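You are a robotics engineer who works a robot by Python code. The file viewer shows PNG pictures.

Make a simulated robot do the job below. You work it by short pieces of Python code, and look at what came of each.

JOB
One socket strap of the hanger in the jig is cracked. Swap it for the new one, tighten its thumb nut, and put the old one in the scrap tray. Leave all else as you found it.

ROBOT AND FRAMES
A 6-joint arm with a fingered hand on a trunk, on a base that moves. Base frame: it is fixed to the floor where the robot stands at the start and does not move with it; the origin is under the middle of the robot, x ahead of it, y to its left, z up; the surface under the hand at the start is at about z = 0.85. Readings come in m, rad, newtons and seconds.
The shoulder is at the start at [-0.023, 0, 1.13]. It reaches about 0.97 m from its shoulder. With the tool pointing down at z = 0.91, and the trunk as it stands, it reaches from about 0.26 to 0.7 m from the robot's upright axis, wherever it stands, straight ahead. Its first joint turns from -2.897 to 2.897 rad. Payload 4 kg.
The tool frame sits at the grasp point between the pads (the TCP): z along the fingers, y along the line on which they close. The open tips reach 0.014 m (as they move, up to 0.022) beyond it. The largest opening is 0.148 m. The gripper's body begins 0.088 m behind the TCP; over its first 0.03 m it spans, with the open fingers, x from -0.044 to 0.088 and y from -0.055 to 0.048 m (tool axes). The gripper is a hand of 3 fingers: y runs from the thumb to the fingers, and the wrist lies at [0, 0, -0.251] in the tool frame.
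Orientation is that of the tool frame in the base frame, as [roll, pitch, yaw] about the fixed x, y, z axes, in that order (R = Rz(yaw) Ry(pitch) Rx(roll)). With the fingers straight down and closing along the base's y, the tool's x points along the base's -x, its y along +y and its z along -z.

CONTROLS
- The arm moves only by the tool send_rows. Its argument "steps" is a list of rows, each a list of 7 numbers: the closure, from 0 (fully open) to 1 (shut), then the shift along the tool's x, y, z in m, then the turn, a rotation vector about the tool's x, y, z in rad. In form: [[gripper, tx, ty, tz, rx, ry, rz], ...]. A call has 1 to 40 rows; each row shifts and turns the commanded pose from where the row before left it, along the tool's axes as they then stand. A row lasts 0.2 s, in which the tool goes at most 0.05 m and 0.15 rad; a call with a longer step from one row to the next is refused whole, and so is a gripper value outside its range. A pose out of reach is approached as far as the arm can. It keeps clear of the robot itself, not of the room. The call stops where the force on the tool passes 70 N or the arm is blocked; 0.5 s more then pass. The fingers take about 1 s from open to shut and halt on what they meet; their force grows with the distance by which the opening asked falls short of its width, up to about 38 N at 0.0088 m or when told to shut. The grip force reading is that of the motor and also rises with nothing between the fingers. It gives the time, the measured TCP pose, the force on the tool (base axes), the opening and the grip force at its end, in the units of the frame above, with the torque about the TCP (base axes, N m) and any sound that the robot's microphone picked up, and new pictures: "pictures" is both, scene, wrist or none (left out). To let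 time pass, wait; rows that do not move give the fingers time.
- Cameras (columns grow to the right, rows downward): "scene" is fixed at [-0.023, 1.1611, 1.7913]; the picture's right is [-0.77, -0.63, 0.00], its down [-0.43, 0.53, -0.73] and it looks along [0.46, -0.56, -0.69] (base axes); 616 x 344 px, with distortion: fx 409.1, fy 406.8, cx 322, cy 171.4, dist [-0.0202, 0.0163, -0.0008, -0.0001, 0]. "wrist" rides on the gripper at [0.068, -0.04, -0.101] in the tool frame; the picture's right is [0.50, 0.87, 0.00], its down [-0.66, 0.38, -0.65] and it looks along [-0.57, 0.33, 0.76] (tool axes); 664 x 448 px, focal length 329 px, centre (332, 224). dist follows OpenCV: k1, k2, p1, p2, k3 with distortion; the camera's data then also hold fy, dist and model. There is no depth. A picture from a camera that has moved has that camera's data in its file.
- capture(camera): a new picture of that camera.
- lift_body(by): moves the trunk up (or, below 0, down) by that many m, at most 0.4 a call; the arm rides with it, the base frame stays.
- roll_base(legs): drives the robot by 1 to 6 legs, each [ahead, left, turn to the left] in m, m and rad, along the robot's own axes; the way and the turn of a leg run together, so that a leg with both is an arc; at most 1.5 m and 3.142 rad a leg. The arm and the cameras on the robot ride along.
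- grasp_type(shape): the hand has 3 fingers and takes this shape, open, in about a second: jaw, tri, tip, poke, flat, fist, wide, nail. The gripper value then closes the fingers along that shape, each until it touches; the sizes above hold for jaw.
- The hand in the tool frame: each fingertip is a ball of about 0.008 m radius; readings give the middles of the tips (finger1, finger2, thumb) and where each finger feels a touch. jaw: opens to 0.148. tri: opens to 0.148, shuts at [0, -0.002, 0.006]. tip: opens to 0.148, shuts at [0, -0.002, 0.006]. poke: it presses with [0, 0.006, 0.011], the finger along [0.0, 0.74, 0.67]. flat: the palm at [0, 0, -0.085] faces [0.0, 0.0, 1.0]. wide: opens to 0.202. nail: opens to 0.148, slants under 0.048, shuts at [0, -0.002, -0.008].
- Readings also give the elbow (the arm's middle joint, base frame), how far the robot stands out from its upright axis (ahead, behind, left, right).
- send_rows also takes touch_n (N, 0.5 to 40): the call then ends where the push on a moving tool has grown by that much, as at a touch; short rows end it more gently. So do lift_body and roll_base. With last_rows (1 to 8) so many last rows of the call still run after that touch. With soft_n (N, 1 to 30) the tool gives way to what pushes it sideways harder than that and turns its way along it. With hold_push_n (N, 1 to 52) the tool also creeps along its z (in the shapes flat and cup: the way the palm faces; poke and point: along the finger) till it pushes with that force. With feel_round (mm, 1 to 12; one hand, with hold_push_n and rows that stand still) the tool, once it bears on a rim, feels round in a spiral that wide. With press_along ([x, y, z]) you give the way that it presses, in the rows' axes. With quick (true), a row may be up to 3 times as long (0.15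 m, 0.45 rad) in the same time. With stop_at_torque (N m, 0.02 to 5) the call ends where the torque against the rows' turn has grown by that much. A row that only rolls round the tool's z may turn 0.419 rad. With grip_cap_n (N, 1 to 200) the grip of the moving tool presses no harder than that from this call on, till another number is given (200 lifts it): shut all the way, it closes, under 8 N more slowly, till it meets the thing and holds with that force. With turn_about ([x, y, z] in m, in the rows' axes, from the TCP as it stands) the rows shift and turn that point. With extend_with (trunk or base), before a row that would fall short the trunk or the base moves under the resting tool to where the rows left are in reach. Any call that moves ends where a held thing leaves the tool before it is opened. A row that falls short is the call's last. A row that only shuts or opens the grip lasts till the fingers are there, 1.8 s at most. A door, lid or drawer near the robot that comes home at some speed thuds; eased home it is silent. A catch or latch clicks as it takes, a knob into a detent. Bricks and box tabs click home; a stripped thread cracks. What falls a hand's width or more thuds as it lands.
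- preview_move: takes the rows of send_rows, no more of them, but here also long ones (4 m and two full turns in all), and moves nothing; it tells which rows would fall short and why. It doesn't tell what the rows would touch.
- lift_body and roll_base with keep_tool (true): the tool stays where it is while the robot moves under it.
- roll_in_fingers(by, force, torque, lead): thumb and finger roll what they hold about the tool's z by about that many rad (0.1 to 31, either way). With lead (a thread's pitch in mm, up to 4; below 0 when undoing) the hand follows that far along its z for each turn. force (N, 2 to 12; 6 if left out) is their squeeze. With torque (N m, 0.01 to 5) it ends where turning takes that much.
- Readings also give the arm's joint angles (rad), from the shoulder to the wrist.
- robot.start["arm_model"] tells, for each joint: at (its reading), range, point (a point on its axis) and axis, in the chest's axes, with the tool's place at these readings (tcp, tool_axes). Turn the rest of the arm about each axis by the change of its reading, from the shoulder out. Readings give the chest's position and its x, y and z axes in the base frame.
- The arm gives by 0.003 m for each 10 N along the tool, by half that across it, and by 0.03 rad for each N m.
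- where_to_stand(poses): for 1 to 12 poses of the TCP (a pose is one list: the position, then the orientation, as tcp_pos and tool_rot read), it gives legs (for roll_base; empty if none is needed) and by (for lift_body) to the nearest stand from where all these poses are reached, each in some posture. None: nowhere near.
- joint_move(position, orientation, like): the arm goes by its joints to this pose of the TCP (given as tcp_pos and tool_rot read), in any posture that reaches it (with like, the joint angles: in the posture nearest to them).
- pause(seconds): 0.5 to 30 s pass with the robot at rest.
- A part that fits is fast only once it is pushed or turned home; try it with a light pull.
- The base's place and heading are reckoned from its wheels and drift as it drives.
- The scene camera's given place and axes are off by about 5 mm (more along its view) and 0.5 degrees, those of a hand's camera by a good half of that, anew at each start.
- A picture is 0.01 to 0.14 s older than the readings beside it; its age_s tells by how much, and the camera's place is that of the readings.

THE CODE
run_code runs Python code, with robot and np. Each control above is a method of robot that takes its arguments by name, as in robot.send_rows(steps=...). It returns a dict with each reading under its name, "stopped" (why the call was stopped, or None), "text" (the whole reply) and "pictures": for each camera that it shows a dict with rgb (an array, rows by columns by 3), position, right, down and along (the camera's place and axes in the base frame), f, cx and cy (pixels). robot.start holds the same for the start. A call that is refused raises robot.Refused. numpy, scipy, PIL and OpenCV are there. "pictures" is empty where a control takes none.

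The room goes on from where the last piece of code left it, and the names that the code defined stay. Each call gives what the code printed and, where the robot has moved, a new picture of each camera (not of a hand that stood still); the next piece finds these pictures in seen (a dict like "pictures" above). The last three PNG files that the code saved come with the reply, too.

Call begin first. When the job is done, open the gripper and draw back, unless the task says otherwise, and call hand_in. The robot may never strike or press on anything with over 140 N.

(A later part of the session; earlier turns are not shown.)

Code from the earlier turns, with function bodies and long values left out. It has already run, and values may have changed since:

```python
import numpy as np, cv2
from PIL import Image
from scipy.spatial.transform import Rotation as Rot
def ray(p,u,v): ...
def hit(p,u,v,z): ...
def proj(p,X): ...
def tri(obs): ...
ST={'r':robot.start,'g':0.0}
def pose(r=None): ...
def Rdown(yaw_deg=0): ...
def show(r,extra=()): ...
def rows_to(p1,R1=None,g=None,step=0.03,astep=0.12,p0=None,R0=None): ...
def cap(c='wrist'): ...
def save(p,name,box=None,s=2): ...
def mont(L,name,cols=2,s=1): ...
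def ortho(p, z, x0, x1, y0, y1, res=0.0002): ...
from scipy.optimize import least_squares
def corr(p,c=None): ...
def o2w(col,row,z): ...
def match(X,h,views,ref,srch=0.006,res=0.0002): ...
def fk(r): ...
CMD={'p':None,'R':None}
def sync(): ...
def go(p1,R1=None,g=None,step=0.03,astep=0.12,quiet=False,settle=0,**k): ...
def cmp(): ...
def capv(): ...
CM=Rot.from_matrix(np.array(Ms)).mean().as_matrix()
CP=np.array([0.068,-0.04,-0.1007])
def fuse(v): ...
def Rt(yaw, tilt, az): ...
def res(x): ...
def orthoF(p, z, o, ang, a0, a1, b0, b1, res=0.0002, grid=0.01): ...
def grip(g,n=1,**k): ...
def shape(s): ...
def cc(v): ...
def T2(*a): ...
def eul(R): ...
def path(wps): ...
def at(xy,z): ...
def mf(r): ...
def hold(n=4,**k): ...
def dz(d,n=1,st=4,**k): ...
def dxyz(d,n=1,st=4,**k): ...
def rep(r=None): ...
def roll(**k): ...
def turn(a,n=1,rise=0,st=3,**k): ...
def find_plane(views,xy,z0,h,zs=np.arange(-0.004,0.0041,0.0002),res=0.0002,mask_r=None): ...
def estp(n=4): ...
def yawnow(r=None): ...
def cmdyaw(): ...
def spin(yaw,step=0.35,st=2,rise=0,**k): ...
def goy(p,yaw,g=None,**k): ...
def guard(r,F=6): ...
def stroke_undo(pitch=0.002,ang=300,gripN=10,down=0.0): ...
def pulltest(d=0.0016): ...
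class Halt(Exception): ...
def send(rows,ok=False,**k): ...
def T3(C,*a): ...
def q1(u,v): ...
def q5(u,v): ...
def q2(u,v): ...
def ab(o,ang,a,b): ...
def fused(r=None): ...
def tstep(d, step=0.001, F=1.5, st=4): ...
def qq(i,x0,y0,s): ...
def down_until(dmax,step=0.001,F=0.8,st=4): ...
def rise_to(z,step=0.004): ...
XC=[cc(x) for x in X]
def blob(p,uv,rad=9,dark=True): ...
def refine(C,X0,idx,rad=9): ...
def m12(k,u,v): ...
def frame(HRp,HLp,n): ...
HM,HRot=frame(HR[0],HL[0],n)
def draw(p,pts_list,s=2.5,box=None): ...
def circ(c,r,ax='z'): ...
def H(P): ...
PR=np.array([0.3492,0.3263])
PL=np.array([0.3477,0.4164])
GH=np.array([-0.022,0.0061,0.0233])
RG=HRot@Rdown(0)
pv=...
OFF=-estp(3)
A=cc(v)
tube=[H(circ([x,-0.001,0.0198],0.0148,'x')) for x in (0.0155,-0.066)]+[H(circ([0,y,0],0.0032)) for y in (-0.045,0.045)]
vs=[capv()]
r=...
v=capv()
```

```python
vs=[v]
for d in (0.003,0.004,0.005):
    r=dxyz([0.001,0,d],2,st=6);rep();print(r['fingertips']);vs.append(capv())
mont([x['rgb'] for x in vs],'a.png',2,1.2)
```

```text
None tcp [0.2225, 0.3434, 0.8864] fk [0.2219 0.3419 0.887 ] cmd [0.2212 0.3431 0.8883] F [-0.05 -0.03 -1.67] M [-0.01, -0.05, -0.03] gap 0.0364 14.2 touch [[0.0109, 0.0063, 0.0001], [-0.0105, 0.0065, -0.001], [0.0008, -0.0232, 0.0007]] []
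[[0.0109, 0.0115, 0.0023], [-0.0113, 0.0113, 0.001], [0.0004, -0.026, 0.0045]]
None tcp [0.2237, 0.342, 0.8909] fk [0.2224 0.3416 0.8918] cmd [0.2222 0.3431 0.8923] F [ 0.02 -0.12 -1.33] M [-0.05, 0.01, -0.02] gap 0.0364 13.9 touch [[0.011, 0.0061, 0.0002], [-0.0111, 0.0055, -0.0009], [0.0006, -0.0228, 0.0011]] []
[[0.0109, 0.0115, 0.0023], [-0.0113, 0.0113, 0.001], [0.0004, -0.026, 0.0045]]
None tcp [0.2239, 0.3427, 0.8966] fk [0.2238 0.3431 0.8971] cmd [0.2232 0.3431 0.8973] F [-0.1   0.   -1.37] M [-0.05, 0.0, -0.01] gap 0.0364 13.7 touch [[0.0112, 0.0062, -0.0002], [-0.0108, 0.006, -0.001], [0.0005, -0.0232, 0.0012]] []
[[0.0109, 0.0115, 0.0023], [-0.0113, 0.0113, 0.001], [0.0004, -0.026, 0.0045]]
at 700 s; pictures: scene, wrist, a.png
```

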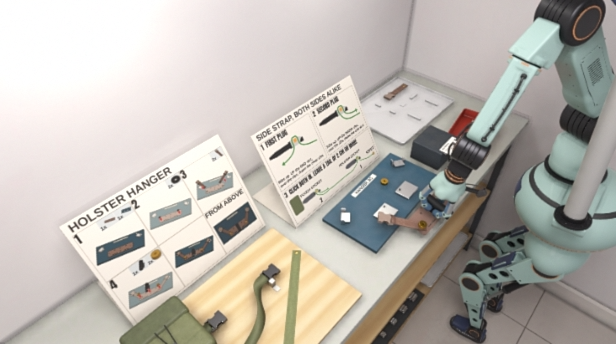

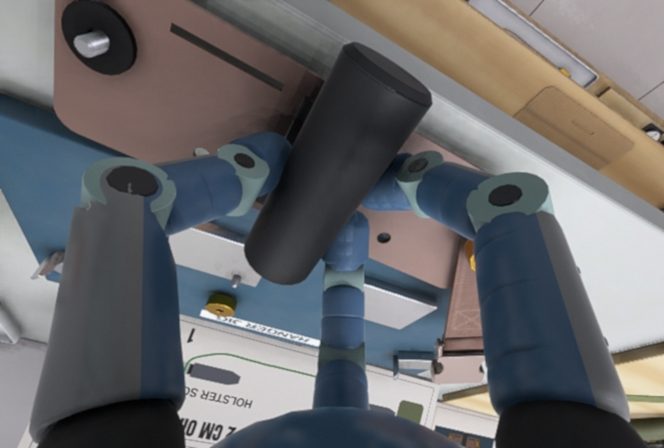

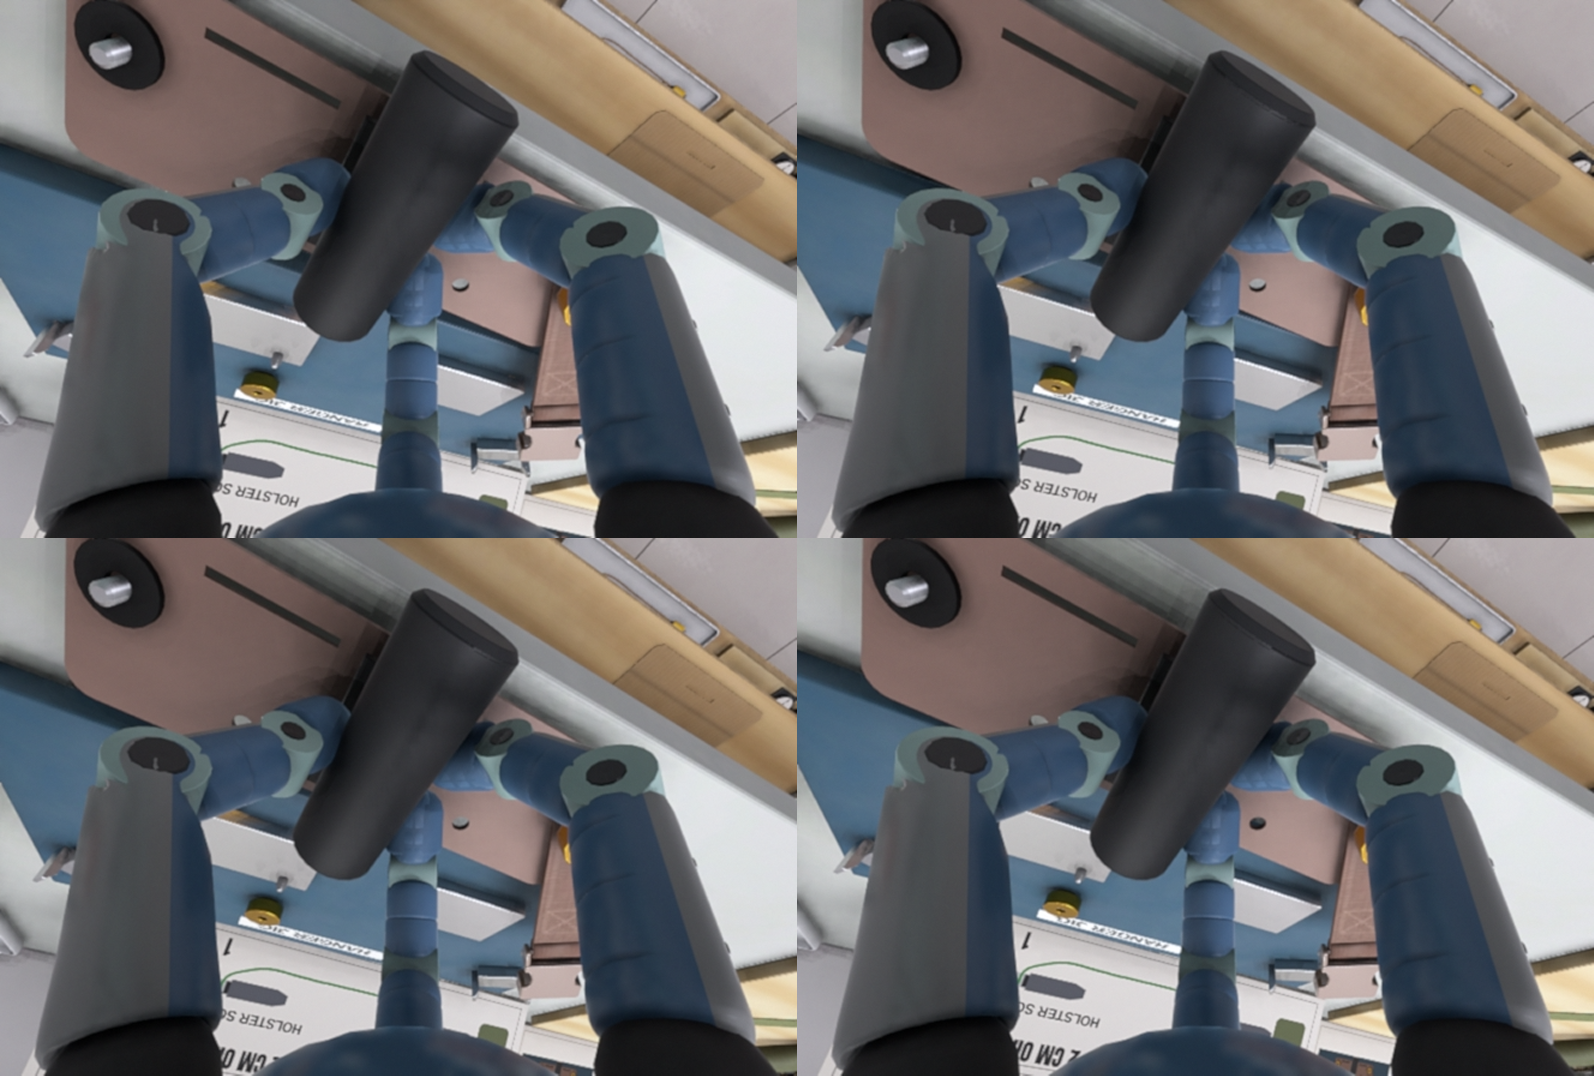

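```python
dxyz([0.01,0,0.025],7,st=0);dxyz([0.03,0.005,0.025],8,st=4);rep()
VH=capv()
def orthoP(p,o,Rm,z,a0,a1,b0,b1,res=0.0002,grid=0.01):
    A_,B_=np.meshgrid(a0+res*np.arange(round((a1-a0)/res)),b1-res*np.arange(round((b1-b0)/res)))
    Xw=o+A_[...,None]*Rm[:,0]+B_[...,None]*Rm[:,1]+z*Rm[:,2]
    uv=proj(p,Xw).astype(np.float32);im=cv2.remap(p['rgb'],uv[...,0],uv[...,1],cv2.INTER_CUBIC)
    for a in np.arange(np.ceil(a0/grid),a1/grid):
        for b in np.arange(np.ceil(b0/grid),b1/grid):
            cv2.drawMarker(im,(int(round((a*grid-a0)/res)),int(round((b1-b*grid)/res))),(255,0,0) if (a==0 or b==0) else (0,255,0),cv2.MARKER_CROSS,5,1)
    return im
mont([orthoP(XC[i],HM,HRot,0,-0.055,0.02,-0.11,0.0,0.00015) for i in (0,5,1)],'a.png',3)
mont([orthoP(XC[i],HM,HRot,0.0065,-0.05,0.1,0.03,0.19,0.0002) for i in (4,5)],'b.png',2)
save(VH,'c.png',(0,0,520,400),3)
```

```text
None tcp [0.2647, 0.3483, 0.9462] fk [0.2642 0.3485 0.9473] cmd [0.2632 0.3481 0.9473] F [-0.18  0.17 -1.31] M [-0.03, 0.0, -0.01] gap 0.0362 14.3 touch [[0.0104, 0.0053, 0.0001], [-0.0108, 0.0065, -0.0005], [0.0007, -0.0234, 0.0012]] []
at 705 s; pictures: scene, wrist, a.png, b.png, c.png
```

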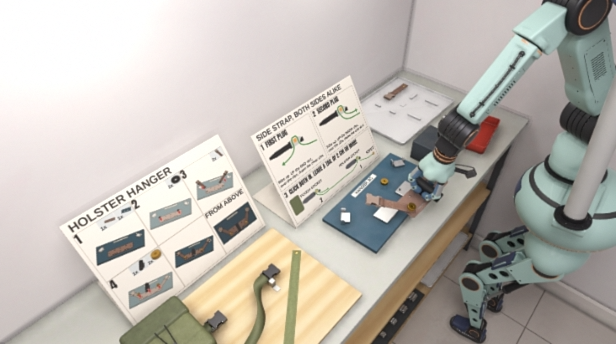

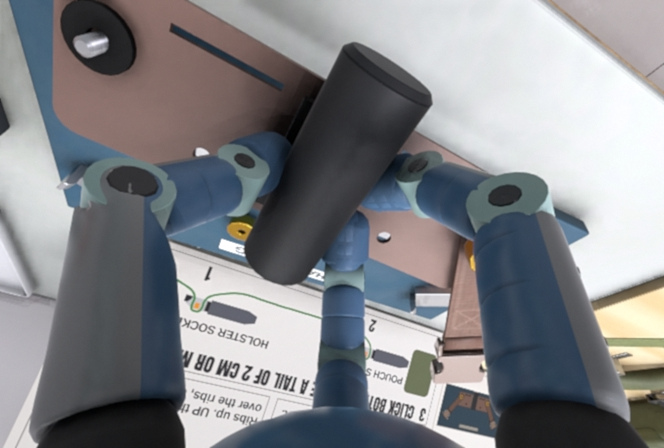

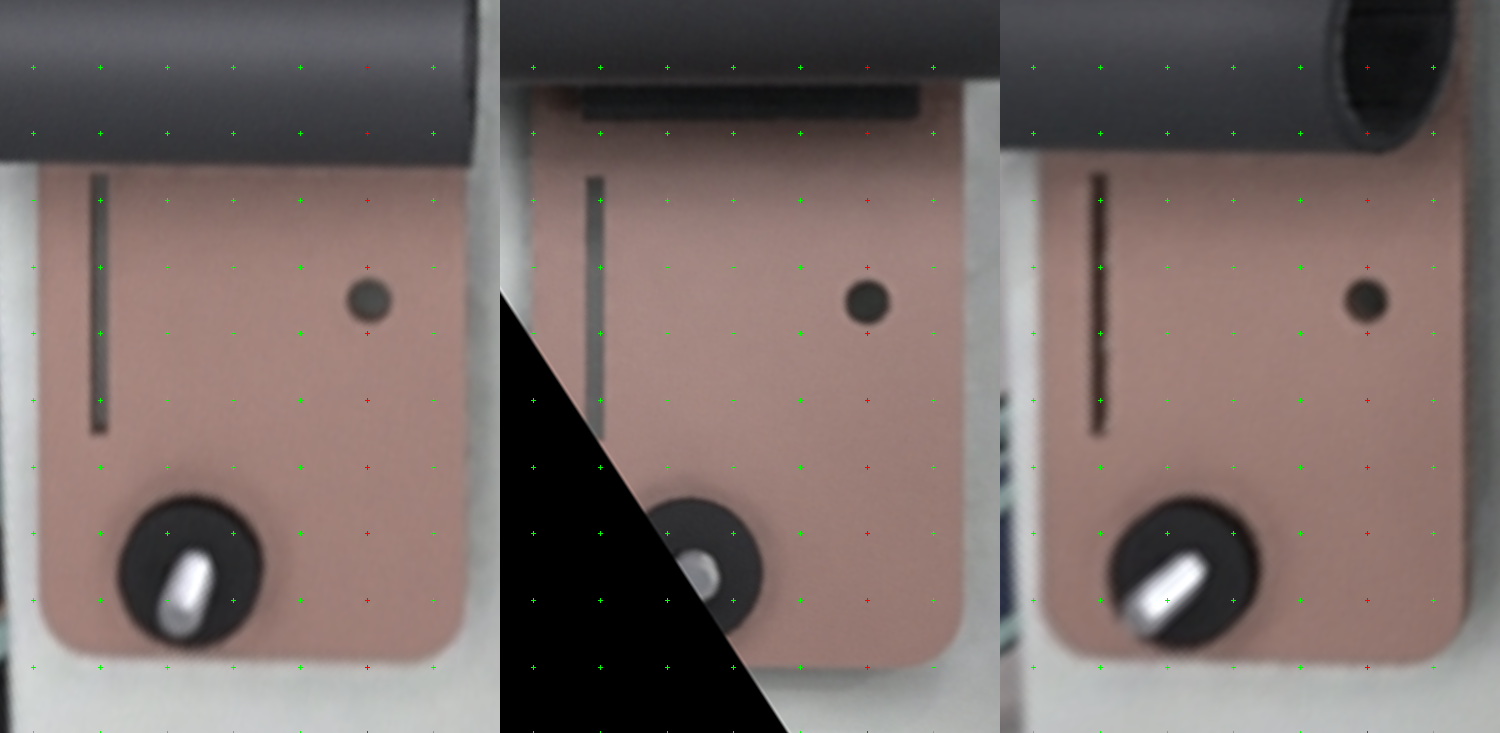

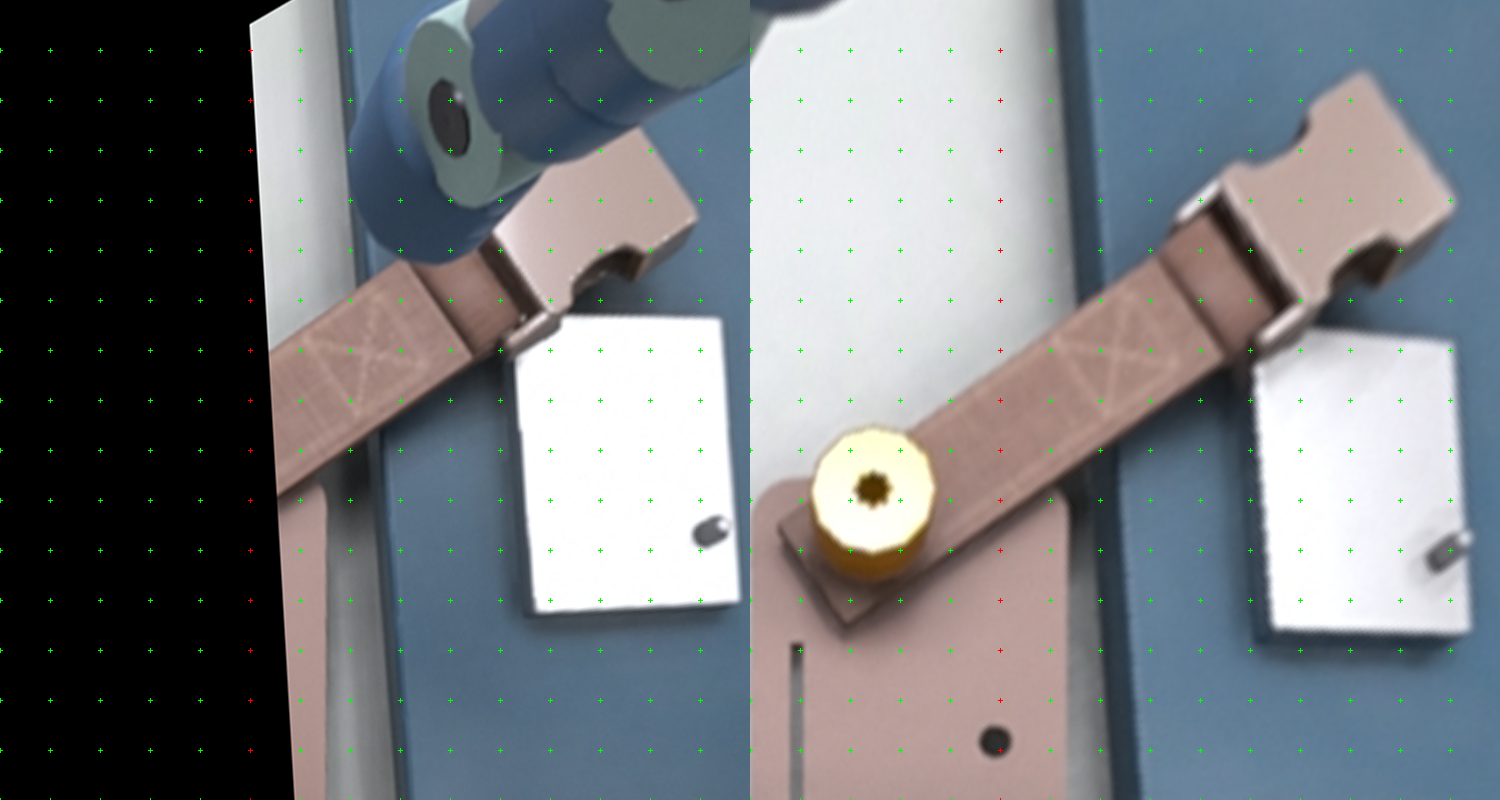

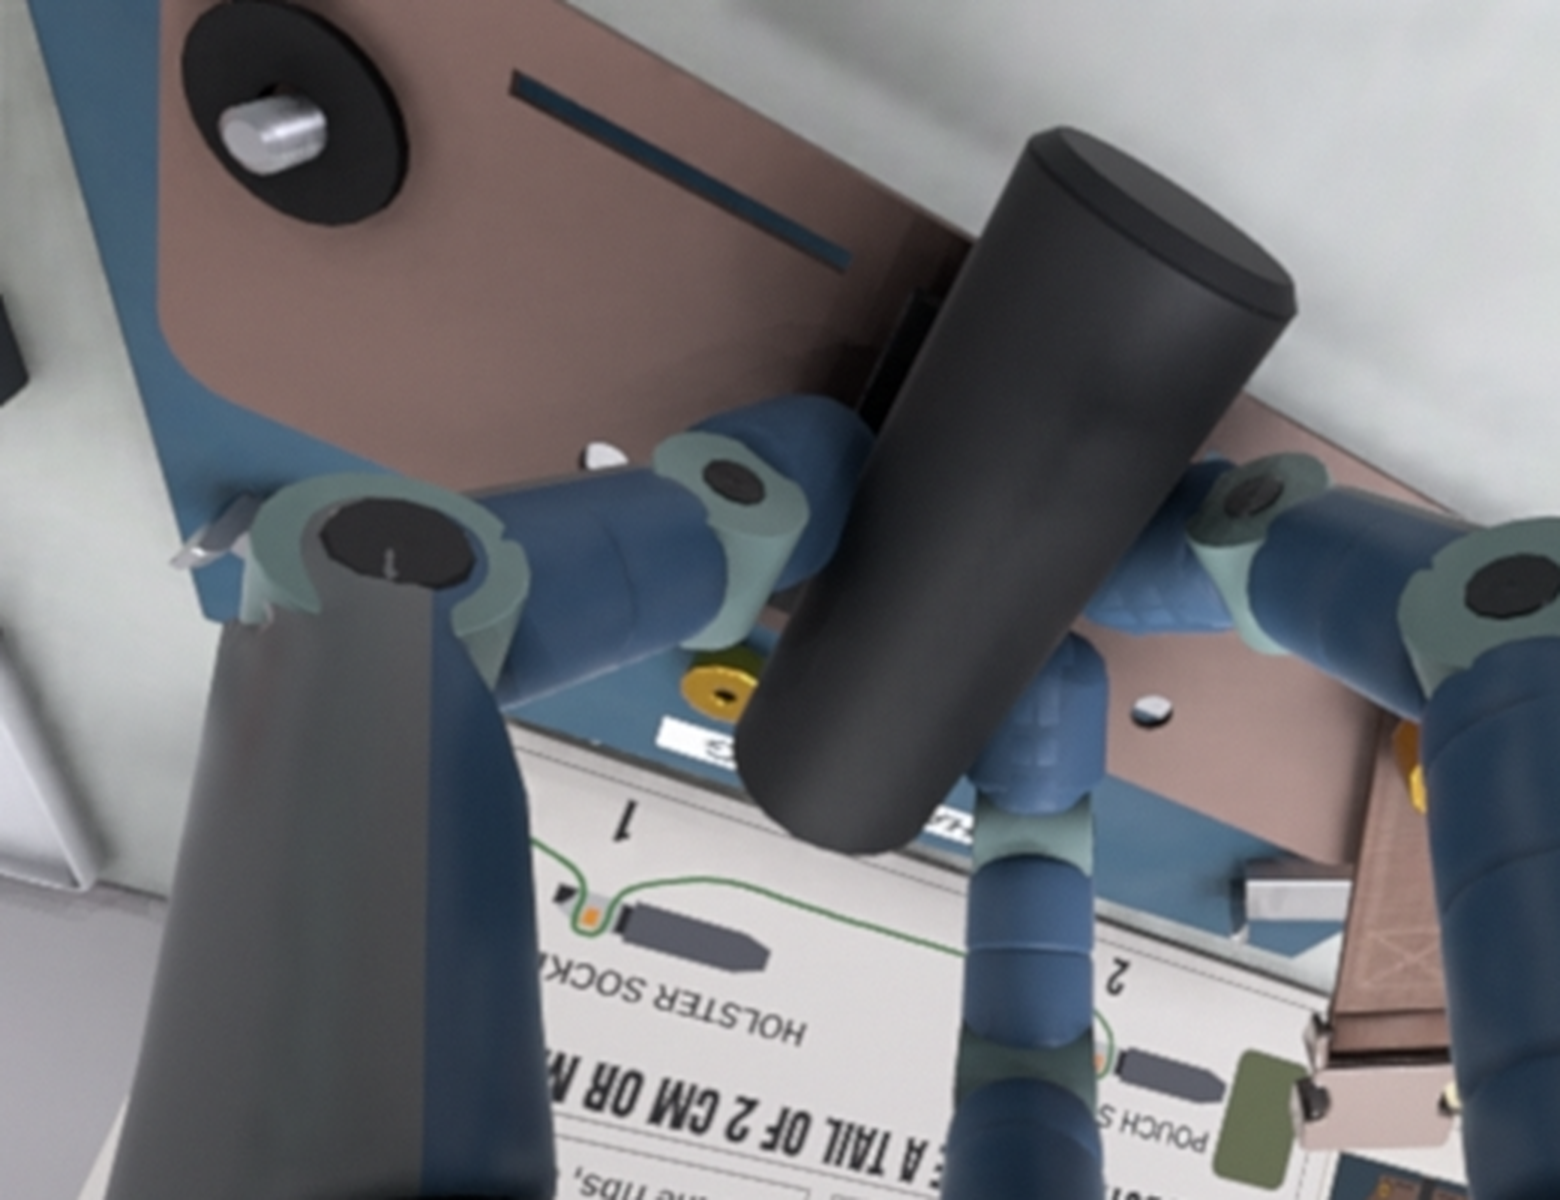

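```python
def toolcam(v):
    q=dict(v);q['position']=CP.copy();q['right'],q['down'],q['along']=CM.T;return corr(q)
TC=toolcam(VH)
MP=np.array([[0,45,0],[0,-45,0],[-40.3,-65.3,0],[-40.3,-26,0],[-26,-85,2.8],[23.2,118.8,6.5],[-26,-85,13.5],[89.8,145.1,11]])/1000
UV=(np.array([[1152,711],[604,464],[514,83],[849,264],[291,113],[1400,960],[240,132],[1299,1146]])+.5)/3-.5
Wt=np.array([1.5,.7,1,1,.5,1,.3,.5])
R0=Rdown(0).T
def pnp(MP,UV,Wt,x0,R0,cam):
    def f(x): return ((proj(cam,x[:3]+MP@(Rot.from_rotvec(x[3:]).as_matrix()@R0).T)-UV)*Wt[:,None]).ravel()
    s=least_squares(f,x0,x_scale=0.01);sd=np.sqrt(np.diag(np.linalg.inv(s.jac.T@s.jac)))*0.6
    return s.x[:3],Rot.from_rotvec(s.x[3:]).as_matrix()@R0,s,sd
tH,RH,s,sd=pnp(MP,UV,Wt,np.array([-0.022,-0.006,0.016,0,0,0]),R0,TC)
print(tH,np.degrees(s.x[3:]),(s.fun.reshape(-1,2)/Wt[:,None]).round(1),sd[:3]*1000,np.degrees(sd[3:]))
def Ht(P): return tH+np.array(P)@RH.T
outl=[Ht(circ([x,-0.001,0.0198],0.0148,'x')) for x in (0.0155,-0.064)]+[Ht(circ([0,y,0],0.0033)) for y in (-0.045,0.045)]+[Ht(circ([-0.026,-0.085,0.0028],0.011))]+[Ht([[-0.0495,-0.0995,0],[0.0148,-0.0995,0],[0.0148,0.0995,0],[-0.0495,0.0995,0],[-0.0495,-0.0995,0]])]
Image.fromarray(draw(TC,outl,3,(0,0,520,400))).save('a.png')
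```

```text
[-0.0189 -0.0076  0.0159] [-2.5067 -0.33   -0.9462] [[-0.4  0.1]
 [ 0.2 -1. ]
 [ 0.2 -0.6]
 [ 0.   0.8]
 [ 0.5  1.1]
 [ 1.2 -0.8]
 [-3.4  1.9]
 [-2.8  1.8]] [0.1475 0.1058 0.2834] [0.2982 0.655  0.1152]
at 705 s; pictures: a.png
```

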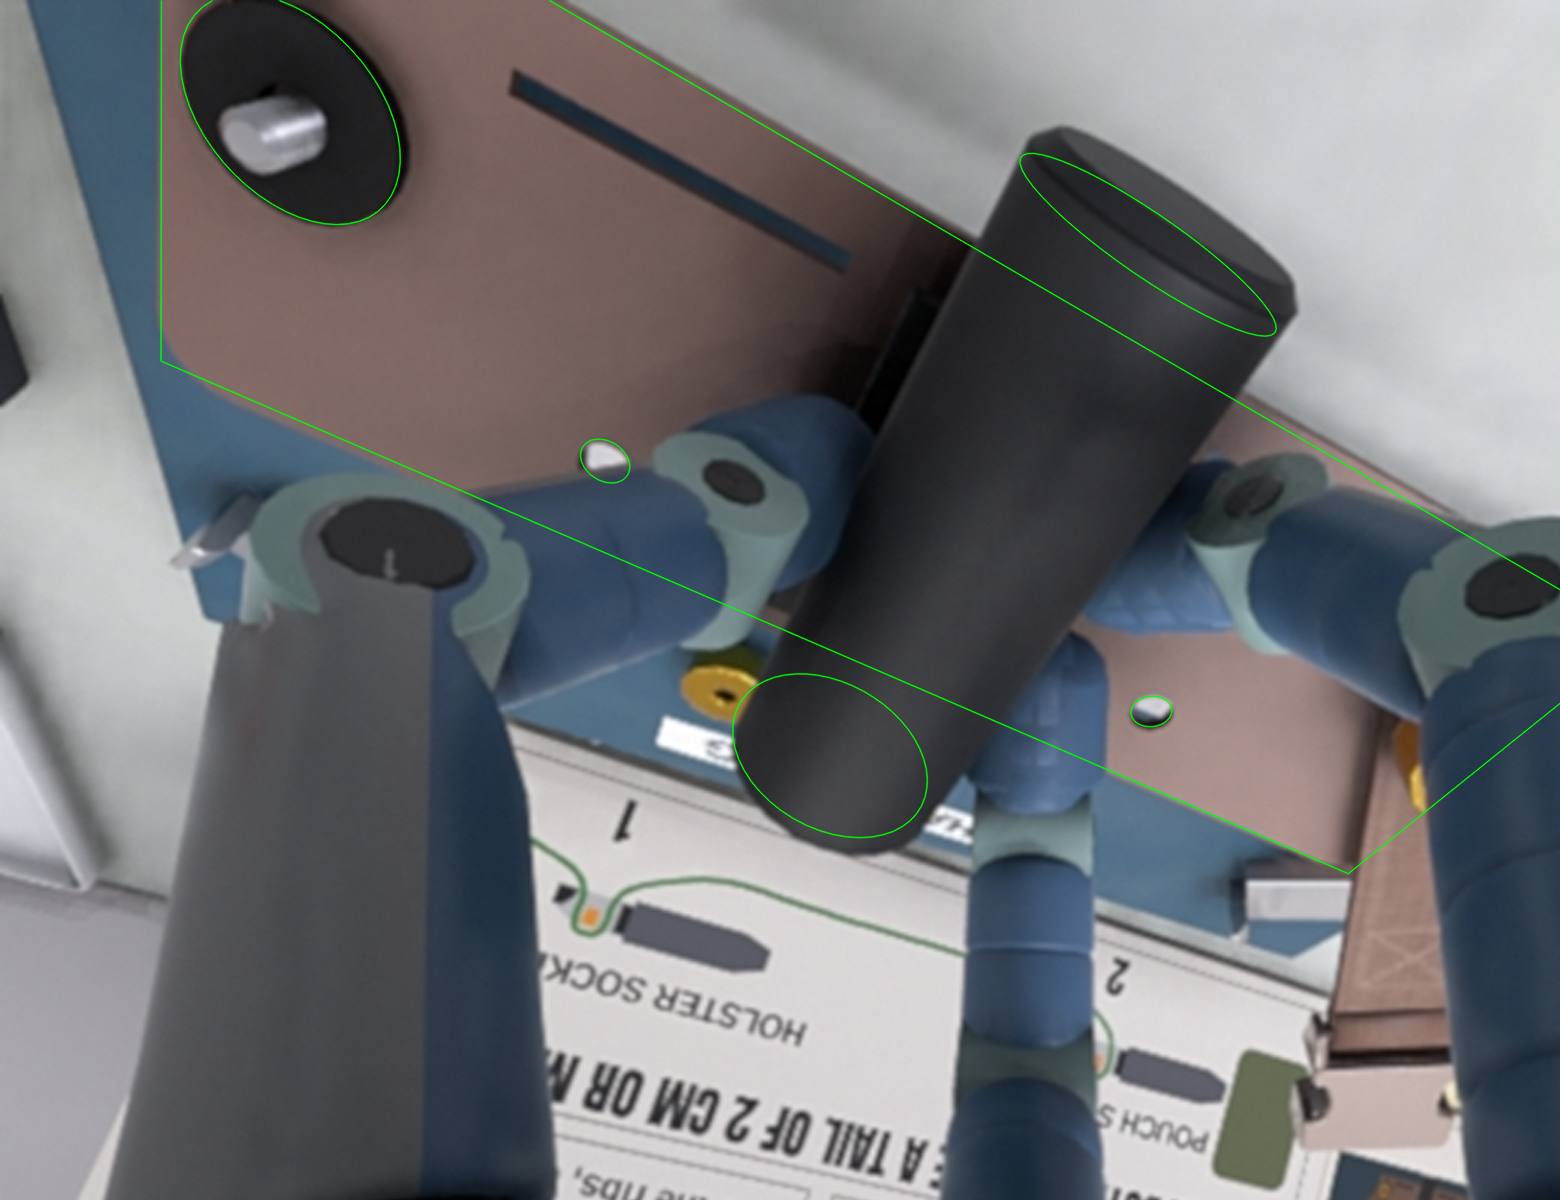

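```python
jy=np.degrees(np.arctan2(-(PL-PR)[0],(PL-PR)[1]));print(jy)
Rh=Rot.from_euler('z',jy,degrees=True).as_matrix()
RT=Rh@RH.T;PT=np.r_[(PR+PL)/2,0.8772]-RT@tH;print(PT,RT)
OFF=np.zeros(3)
go([0.29,0.365,0.95],RT,step=0.01,astep=0.04,quiet=True)
go(PT+[0,0,0.045],RT,step=0.008,settle=3,quiet=True);cmp()
dR=[]
for h in (0.033,0.027,0.022,0.018):
    go(PT+[0,0,h],RT,step=0.003,settle=3,quiet=True);cmp()
    dR.append((Rot.from_matrix(pose()[1]@RT.T).as_rotvec()+Rot.from_matrix(fk(ST['r'])[1]@RT.T).as_rotvec())/2)
OFF=-estp(4);dR=np.mean(dR,0);print(OFF,dR)
RTc=Rot.from_rotvec(-dR).as_matrix()@RT
go(PT+OFF+[0,0,0.015],RTc,step=0.002,settle=6,quiet=True);rep()
v=capv();A=cc(v)
ov=[circ(np.r_[P,0.8825],0.0015) for P in (PR,PL)]+[A['tp']+o@A['tR'].T for o in outl[2:]]
Image.fromarray(draw(A,ov,3,(0,0,520,400))).save('a.png')
print([(A['tp']+A['tR']@Ht([0,y,0])) for y in (-0.045,0.045)],PR,PL)
```

```text
0.9537816925313379
[0.3296 0.3796 0.8929] [[-1.     -0.0002 -0.0054]
 [-0.      0.999  -0.0438]
 [ 0.0054 -0.0438 -0.999 ]]
meas-cmd [ 1.9804 -0.2047 -1.7857] [3.2026 0.6063 1.5637]  fk-cmd [ 1.1397 -0.093  -0.7482] [ 2.3758  0.2228 -0.6497]
meas-cmd [ 1.3804  0.4953 -2.2857] [3.2026 0.6063 1.5637]  fk-cmd [ 0.5387  0.551  -2.6761] [1.0797 1.3896 1.3837]
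meas-cmd [ 0.6804  1.2953 -2.3857] [3.2026 0.6063 1.5637]  fk-cmd [ 1.8675  1.1603 -1.5421] [ 3.9974 -1.2578 -0.0341]
meas-cmd [ 1.5804  0.2953 -1.9857] [3.2026 0.6063 1.5637]  fk-cmd [ 0.839   0.8757 -1.2569] [ 3.6515 -0.2773 -0.0647]
meas-cmd [ 0.5804 -0.5047 -1.7857] [3.2026 0.6063 1.5637]  fk-cmd [ 1.6061  0.4571 -1.0305] [ 3.1749 -0.7334 -0.7673]
[-0.0009 -0.0006  0.0021] [0.0031 0.0002 0.0008]
None tcp [0.3312, 0.3798, 0.9077] fk [0.3302 0.3794 0.9084] cmd [0.3287 0.379  0.91  ] F [-0.09  0.1  -1.42] M [-0.02, -0.03, 0.0] gap 0.0357 14.1 touch [[0.0097, 0.006, 0.0004], [-0.0111, 0.0058, -0.0011], [-0.0003, -0.0231, 0.0005]] []
[array([0.35  , 0.3263, 0.8925]), array([0.3484, 0.4163, 0.8921])] [0.3492 0.3263] [0.3477 0.4164]
at 715 s; pictures: scene, wrist, a.png
```

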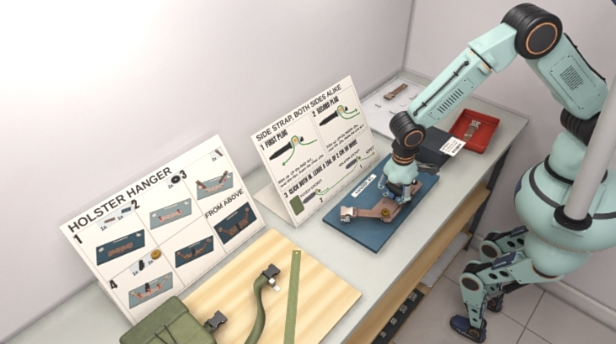

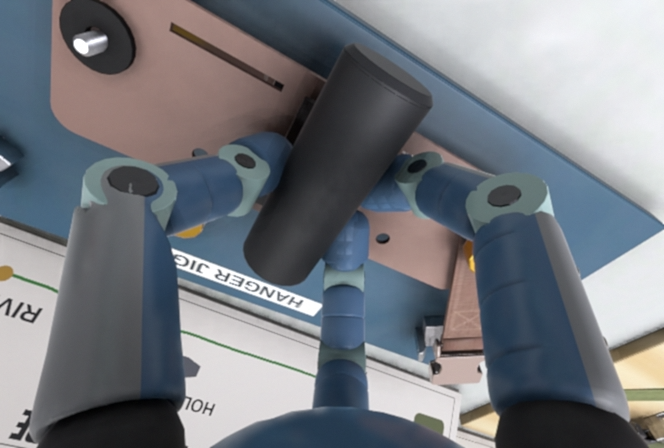

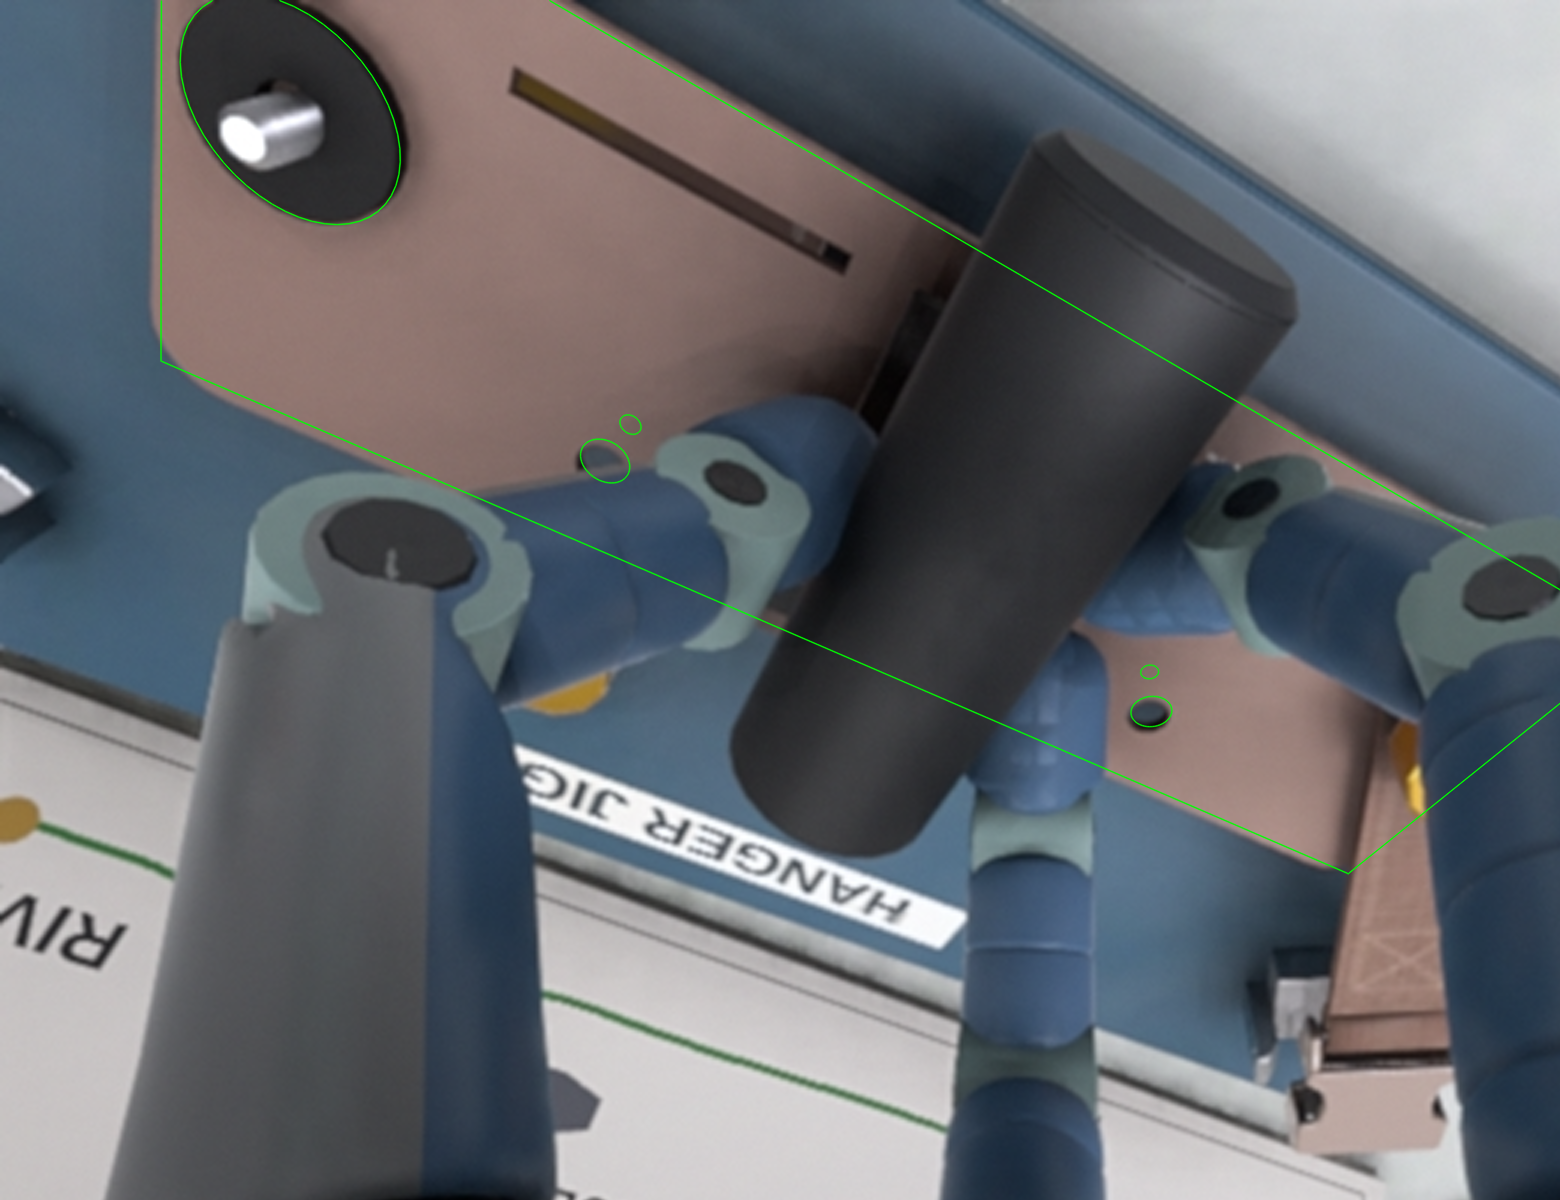

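```python
UV2=(np.array([[1149,714],[601,466],[514,80],[848,265],[291,112],[1397,961],[238,131],[1293,1149]])+.5)/3-.5
MP[6,2]=0.0125
tH,RH,s,sd=pnp(MP,UV2,Wt,s.x,R0,TC);print(tH,np.degrees(s.x[3:]),(s.fun.reshape(-1,2)/Wt[:,None]).round(1).tolist())
RT=Rh@RH.T;PT=np.r_[(PR+PL)/2,0.8772]-RT@tH;RTc=Rot.from_rotvec(-dR).as_matrix()@RT
OFF=OFF+np.array([-0.0004,0,0])
go(PT+OFF+[0,0,0.012],RTc,step=0.001,astep=0.004,settle=4,quiet=True)
f0=mf(hold(8));print(f0)
for i in range(15):
    r=dxyz([0,0,-0.001],st=4);f=mf(r)-f0
    print(round((fused()[2]-PT[2])*1000,1),f.round(1),r['moment'])
    if f[2]>1.6 or np.linalg.norm(f[:2])>5:break
v=capv();A=cc(v);save(v,'a.png',(0,0,520,400),3)
```

```text
[-0.0191 -0.0078  0.0155] [-2.2784 -0.7971 -0.5982] [[-0.2, -0.2], [0.3, -1.4], [0.0, -0.1], [0.3, 0.8], [-0.6, 0.6], [0.9, -0.4], [-1.7, 0.5], [-2.3, 1.9]]
[ 0.01  0.02 -1.69]
12.0 [-0. -0.  0.] [-0.04, -0.02, -0.02]
10.6 [-0.3  0.1  0.3] [-0.03, -0.02, -0.03]
10.3 [ 0.3 -0.2 -0.1] [-0.07, -0.03, -0.02]
8.9 [0.2 0.1 0.2] [-0.03, -0.01, -0.01]
7.6 [-0.1 -0.1  0.4] [-0.06, -0.03, 0.01]
7.0 [-0.  -0.3 -0.1] [-0.07, -0.01, 0.03]
5.9 [ 0.1 -0.   0.5] [-0.04, -0.03, 0.01]
5.8 [ 0.  -0.2  0.3] [-0.08, -0.01, 0.0]
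5.8 [ 0.1 -0.2  0.3] [-0.08, 0.02, 0.0]
3.8 [-0.   0.4  0. ] [-0.03, 0.03, 0.02]
3.3 [-0.1 -0.2  0.4] [-0.03, -0.01, 0.0]
1.8 [ 0.3 -0.   0.6] [-0.05, 0.02, 0.02]
1.5 [0.5 0.1 1.4] [-0.03, -0.01, 0.02]
0.3 [0.9 0.3 2.7] [-0.05, -0.02, 0.01]
at 734 s; pictures: scene, wrist, a.png
```

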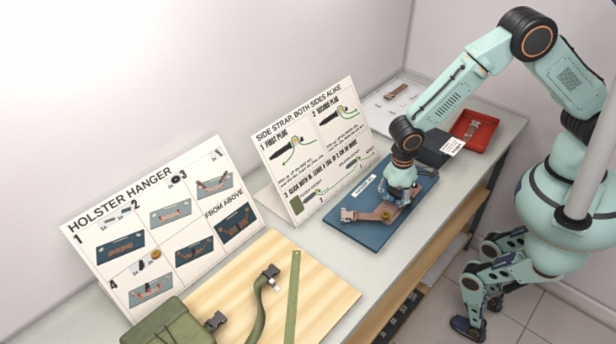

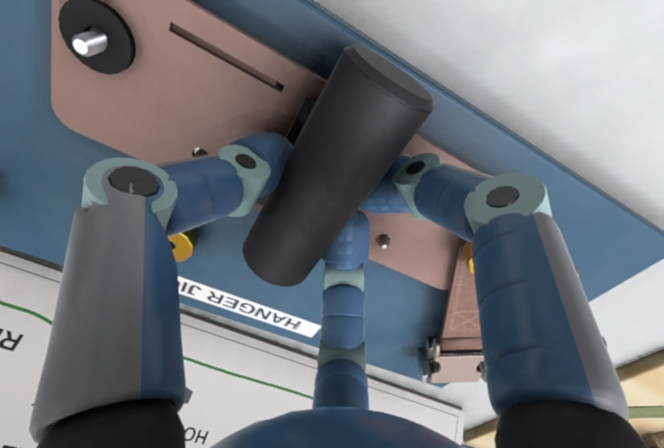

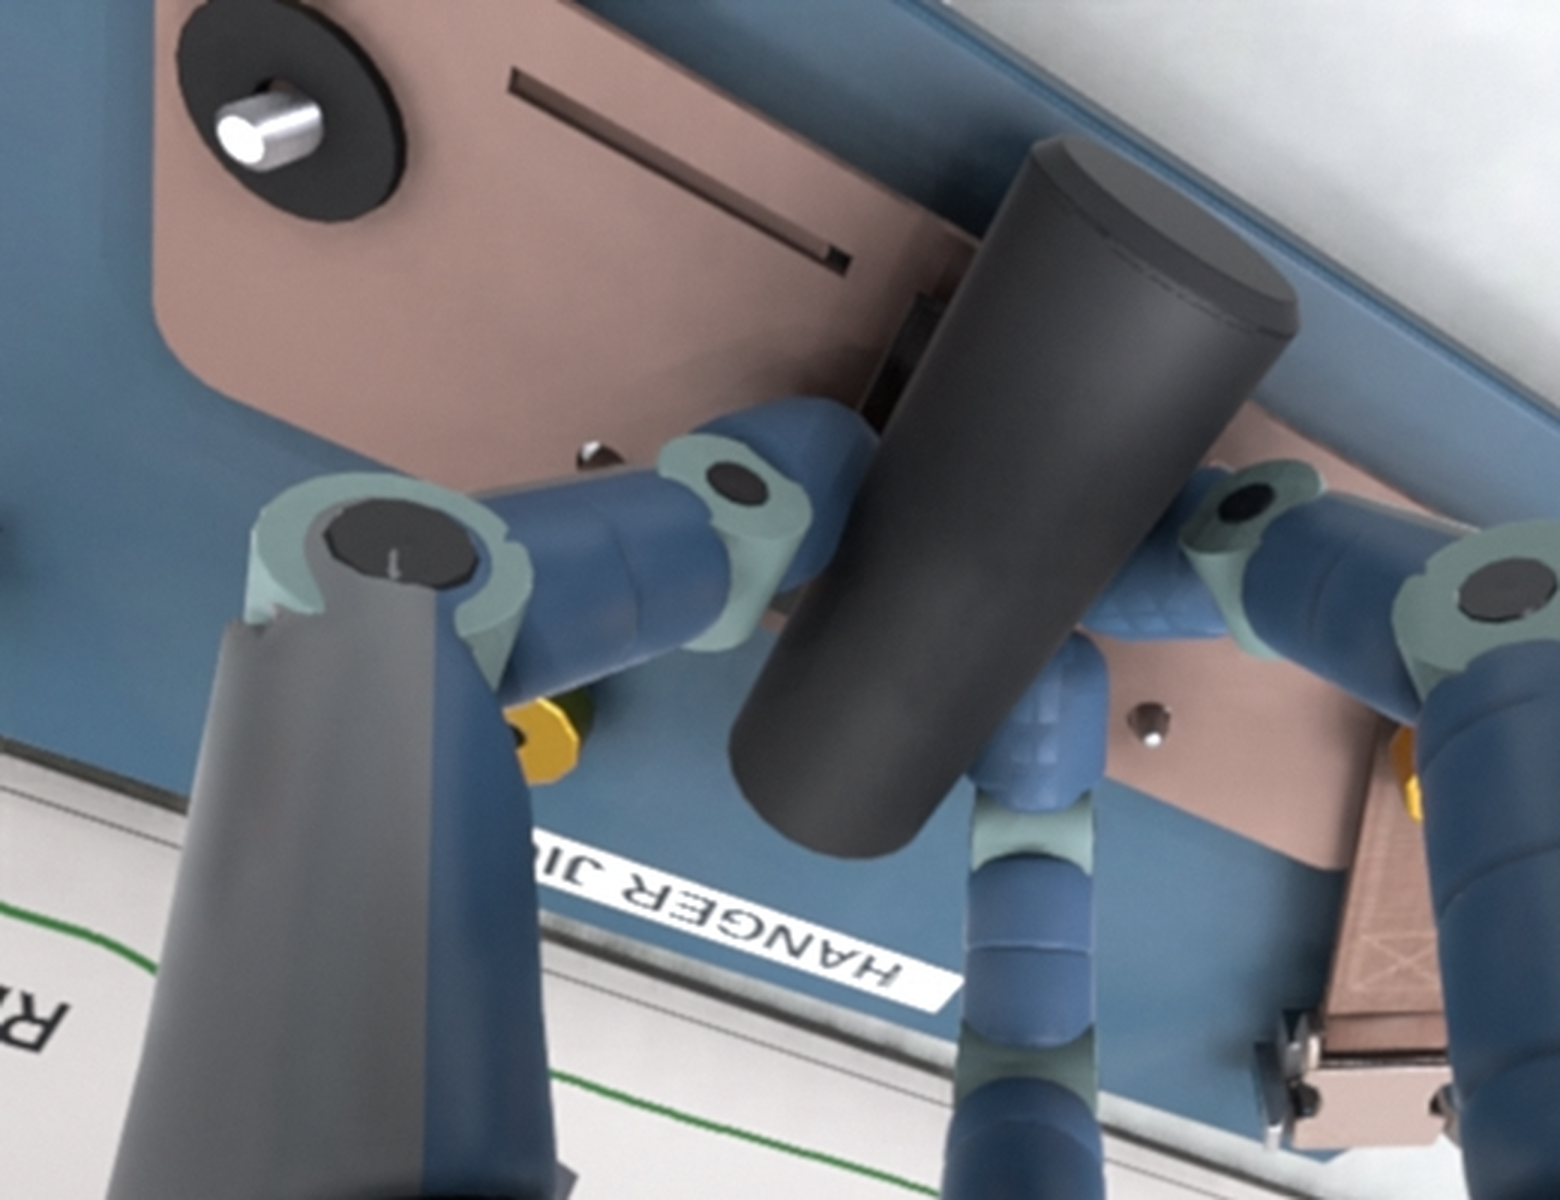

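```python
r=hold(4,grip_cap_n=4,ok=True);rep()
r=grip(0.7,3,ok=True);rep()
r=grip(0.58,4,ok=True);rep();print(r['fingertips'])
assert r['finger_gap']>0.056
def rise_to(z,step=0.004):
    for i in range(5):
        d=z-CMD['p'][2]
        if d<0.0005:break
        r=dxyz([0,0,d],int(np.ceil(d/step)),st=2,ok=True)
        if r['stopped']:
            print('rise:',r['stopped'])
            if 'held thing' not in r['stopped']: raise Halt(r['text'])
    assert pose()[0][2]>z-0.006
rise_to(0.902,0.002);rep();v1=capv()
assert abs(mf(ST['r'])[2])<0.9
rise_to(0.96,0.005);rep()
go([0.33,0.36,0.99],Rdown(0),quiet=True);shape('tip')
X=[]
for (x,y,z,yaw) in [(0.32,0.38,0.99,0),(0.35,0.45,0.96,0),(0.35,0.27,0.95,30),(0.35,0.265,0.94,-33),(0.34,0.28,0.94,-110),(0.345,0.275,0.94,-185)]:
    goy((x,y,z),yaw,astep=0.14,settle=3,quiet=True);X.append(capv())
XC=[cc(x) for x in X]
mont([x['rgb'] for x in X],'a.png',2,1)
```

```text
None tcp [0.3288, 0.3787, 0.8935] fk [0.3284 0.3783 0.8944] cmd [0.3282 0.3791 0.8928] F [0.83 0.07 2.45] M [-0.01, -0.02, 0.03] gap 0.0347 3.8 touch [[0.0105, 0.0064, 0.005], [-0.0131, 0.0076, 0.0052], [0.0005, -0.0224, 0.003]] []
None tcp [0.328, 0.3769, 0.8976] fk [0.3274 0.3794 0.8968] cmd [0.3282 0.3791 0.8928] F [-1.39  0.14  3.58] M [0.01, -0.1, 0.03] gap 0.0449 0.0 touch [None, [-0.0275, 0.0095, 0.0134], None] []
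None tcp [0.3285, 0.3773, 0.8975] fk [0.3287 0.3803 0.8966] cmd [0.3282 0.3791 0.8928] F [ 0.    0.02 -0.02] M [0.02, 0.0, 0.01] gap 0.0619 0.0 touch None []
[[0.0331, 0.0193, 0.0063], [-0.0338, 0.0187, 0.0061], [0.0009, -0.0386, 0.0062]]
None tcp [0.3293, 0.3782, 0.9017] fk [0.3296 0.3791 0.9012] cmd [0.3282 0.3791 0.902 ] F [-0.02 -0.09  0.01] M [-0.01, -0.02, 0.0] gap 0.0619 0.0 touch None []
None tcp [0.3298, 0.3792, 0.9575] fk [0.3302 0.3813 0.9584] cmd [0.3282 0.3791 0.96  ] F [-0.12  0.12  0.25] M [0.0, 0.0, 0.0] gap 0.0619 0.1 touch None []
at 757 s; pictures: scene, wrist, a.png
```

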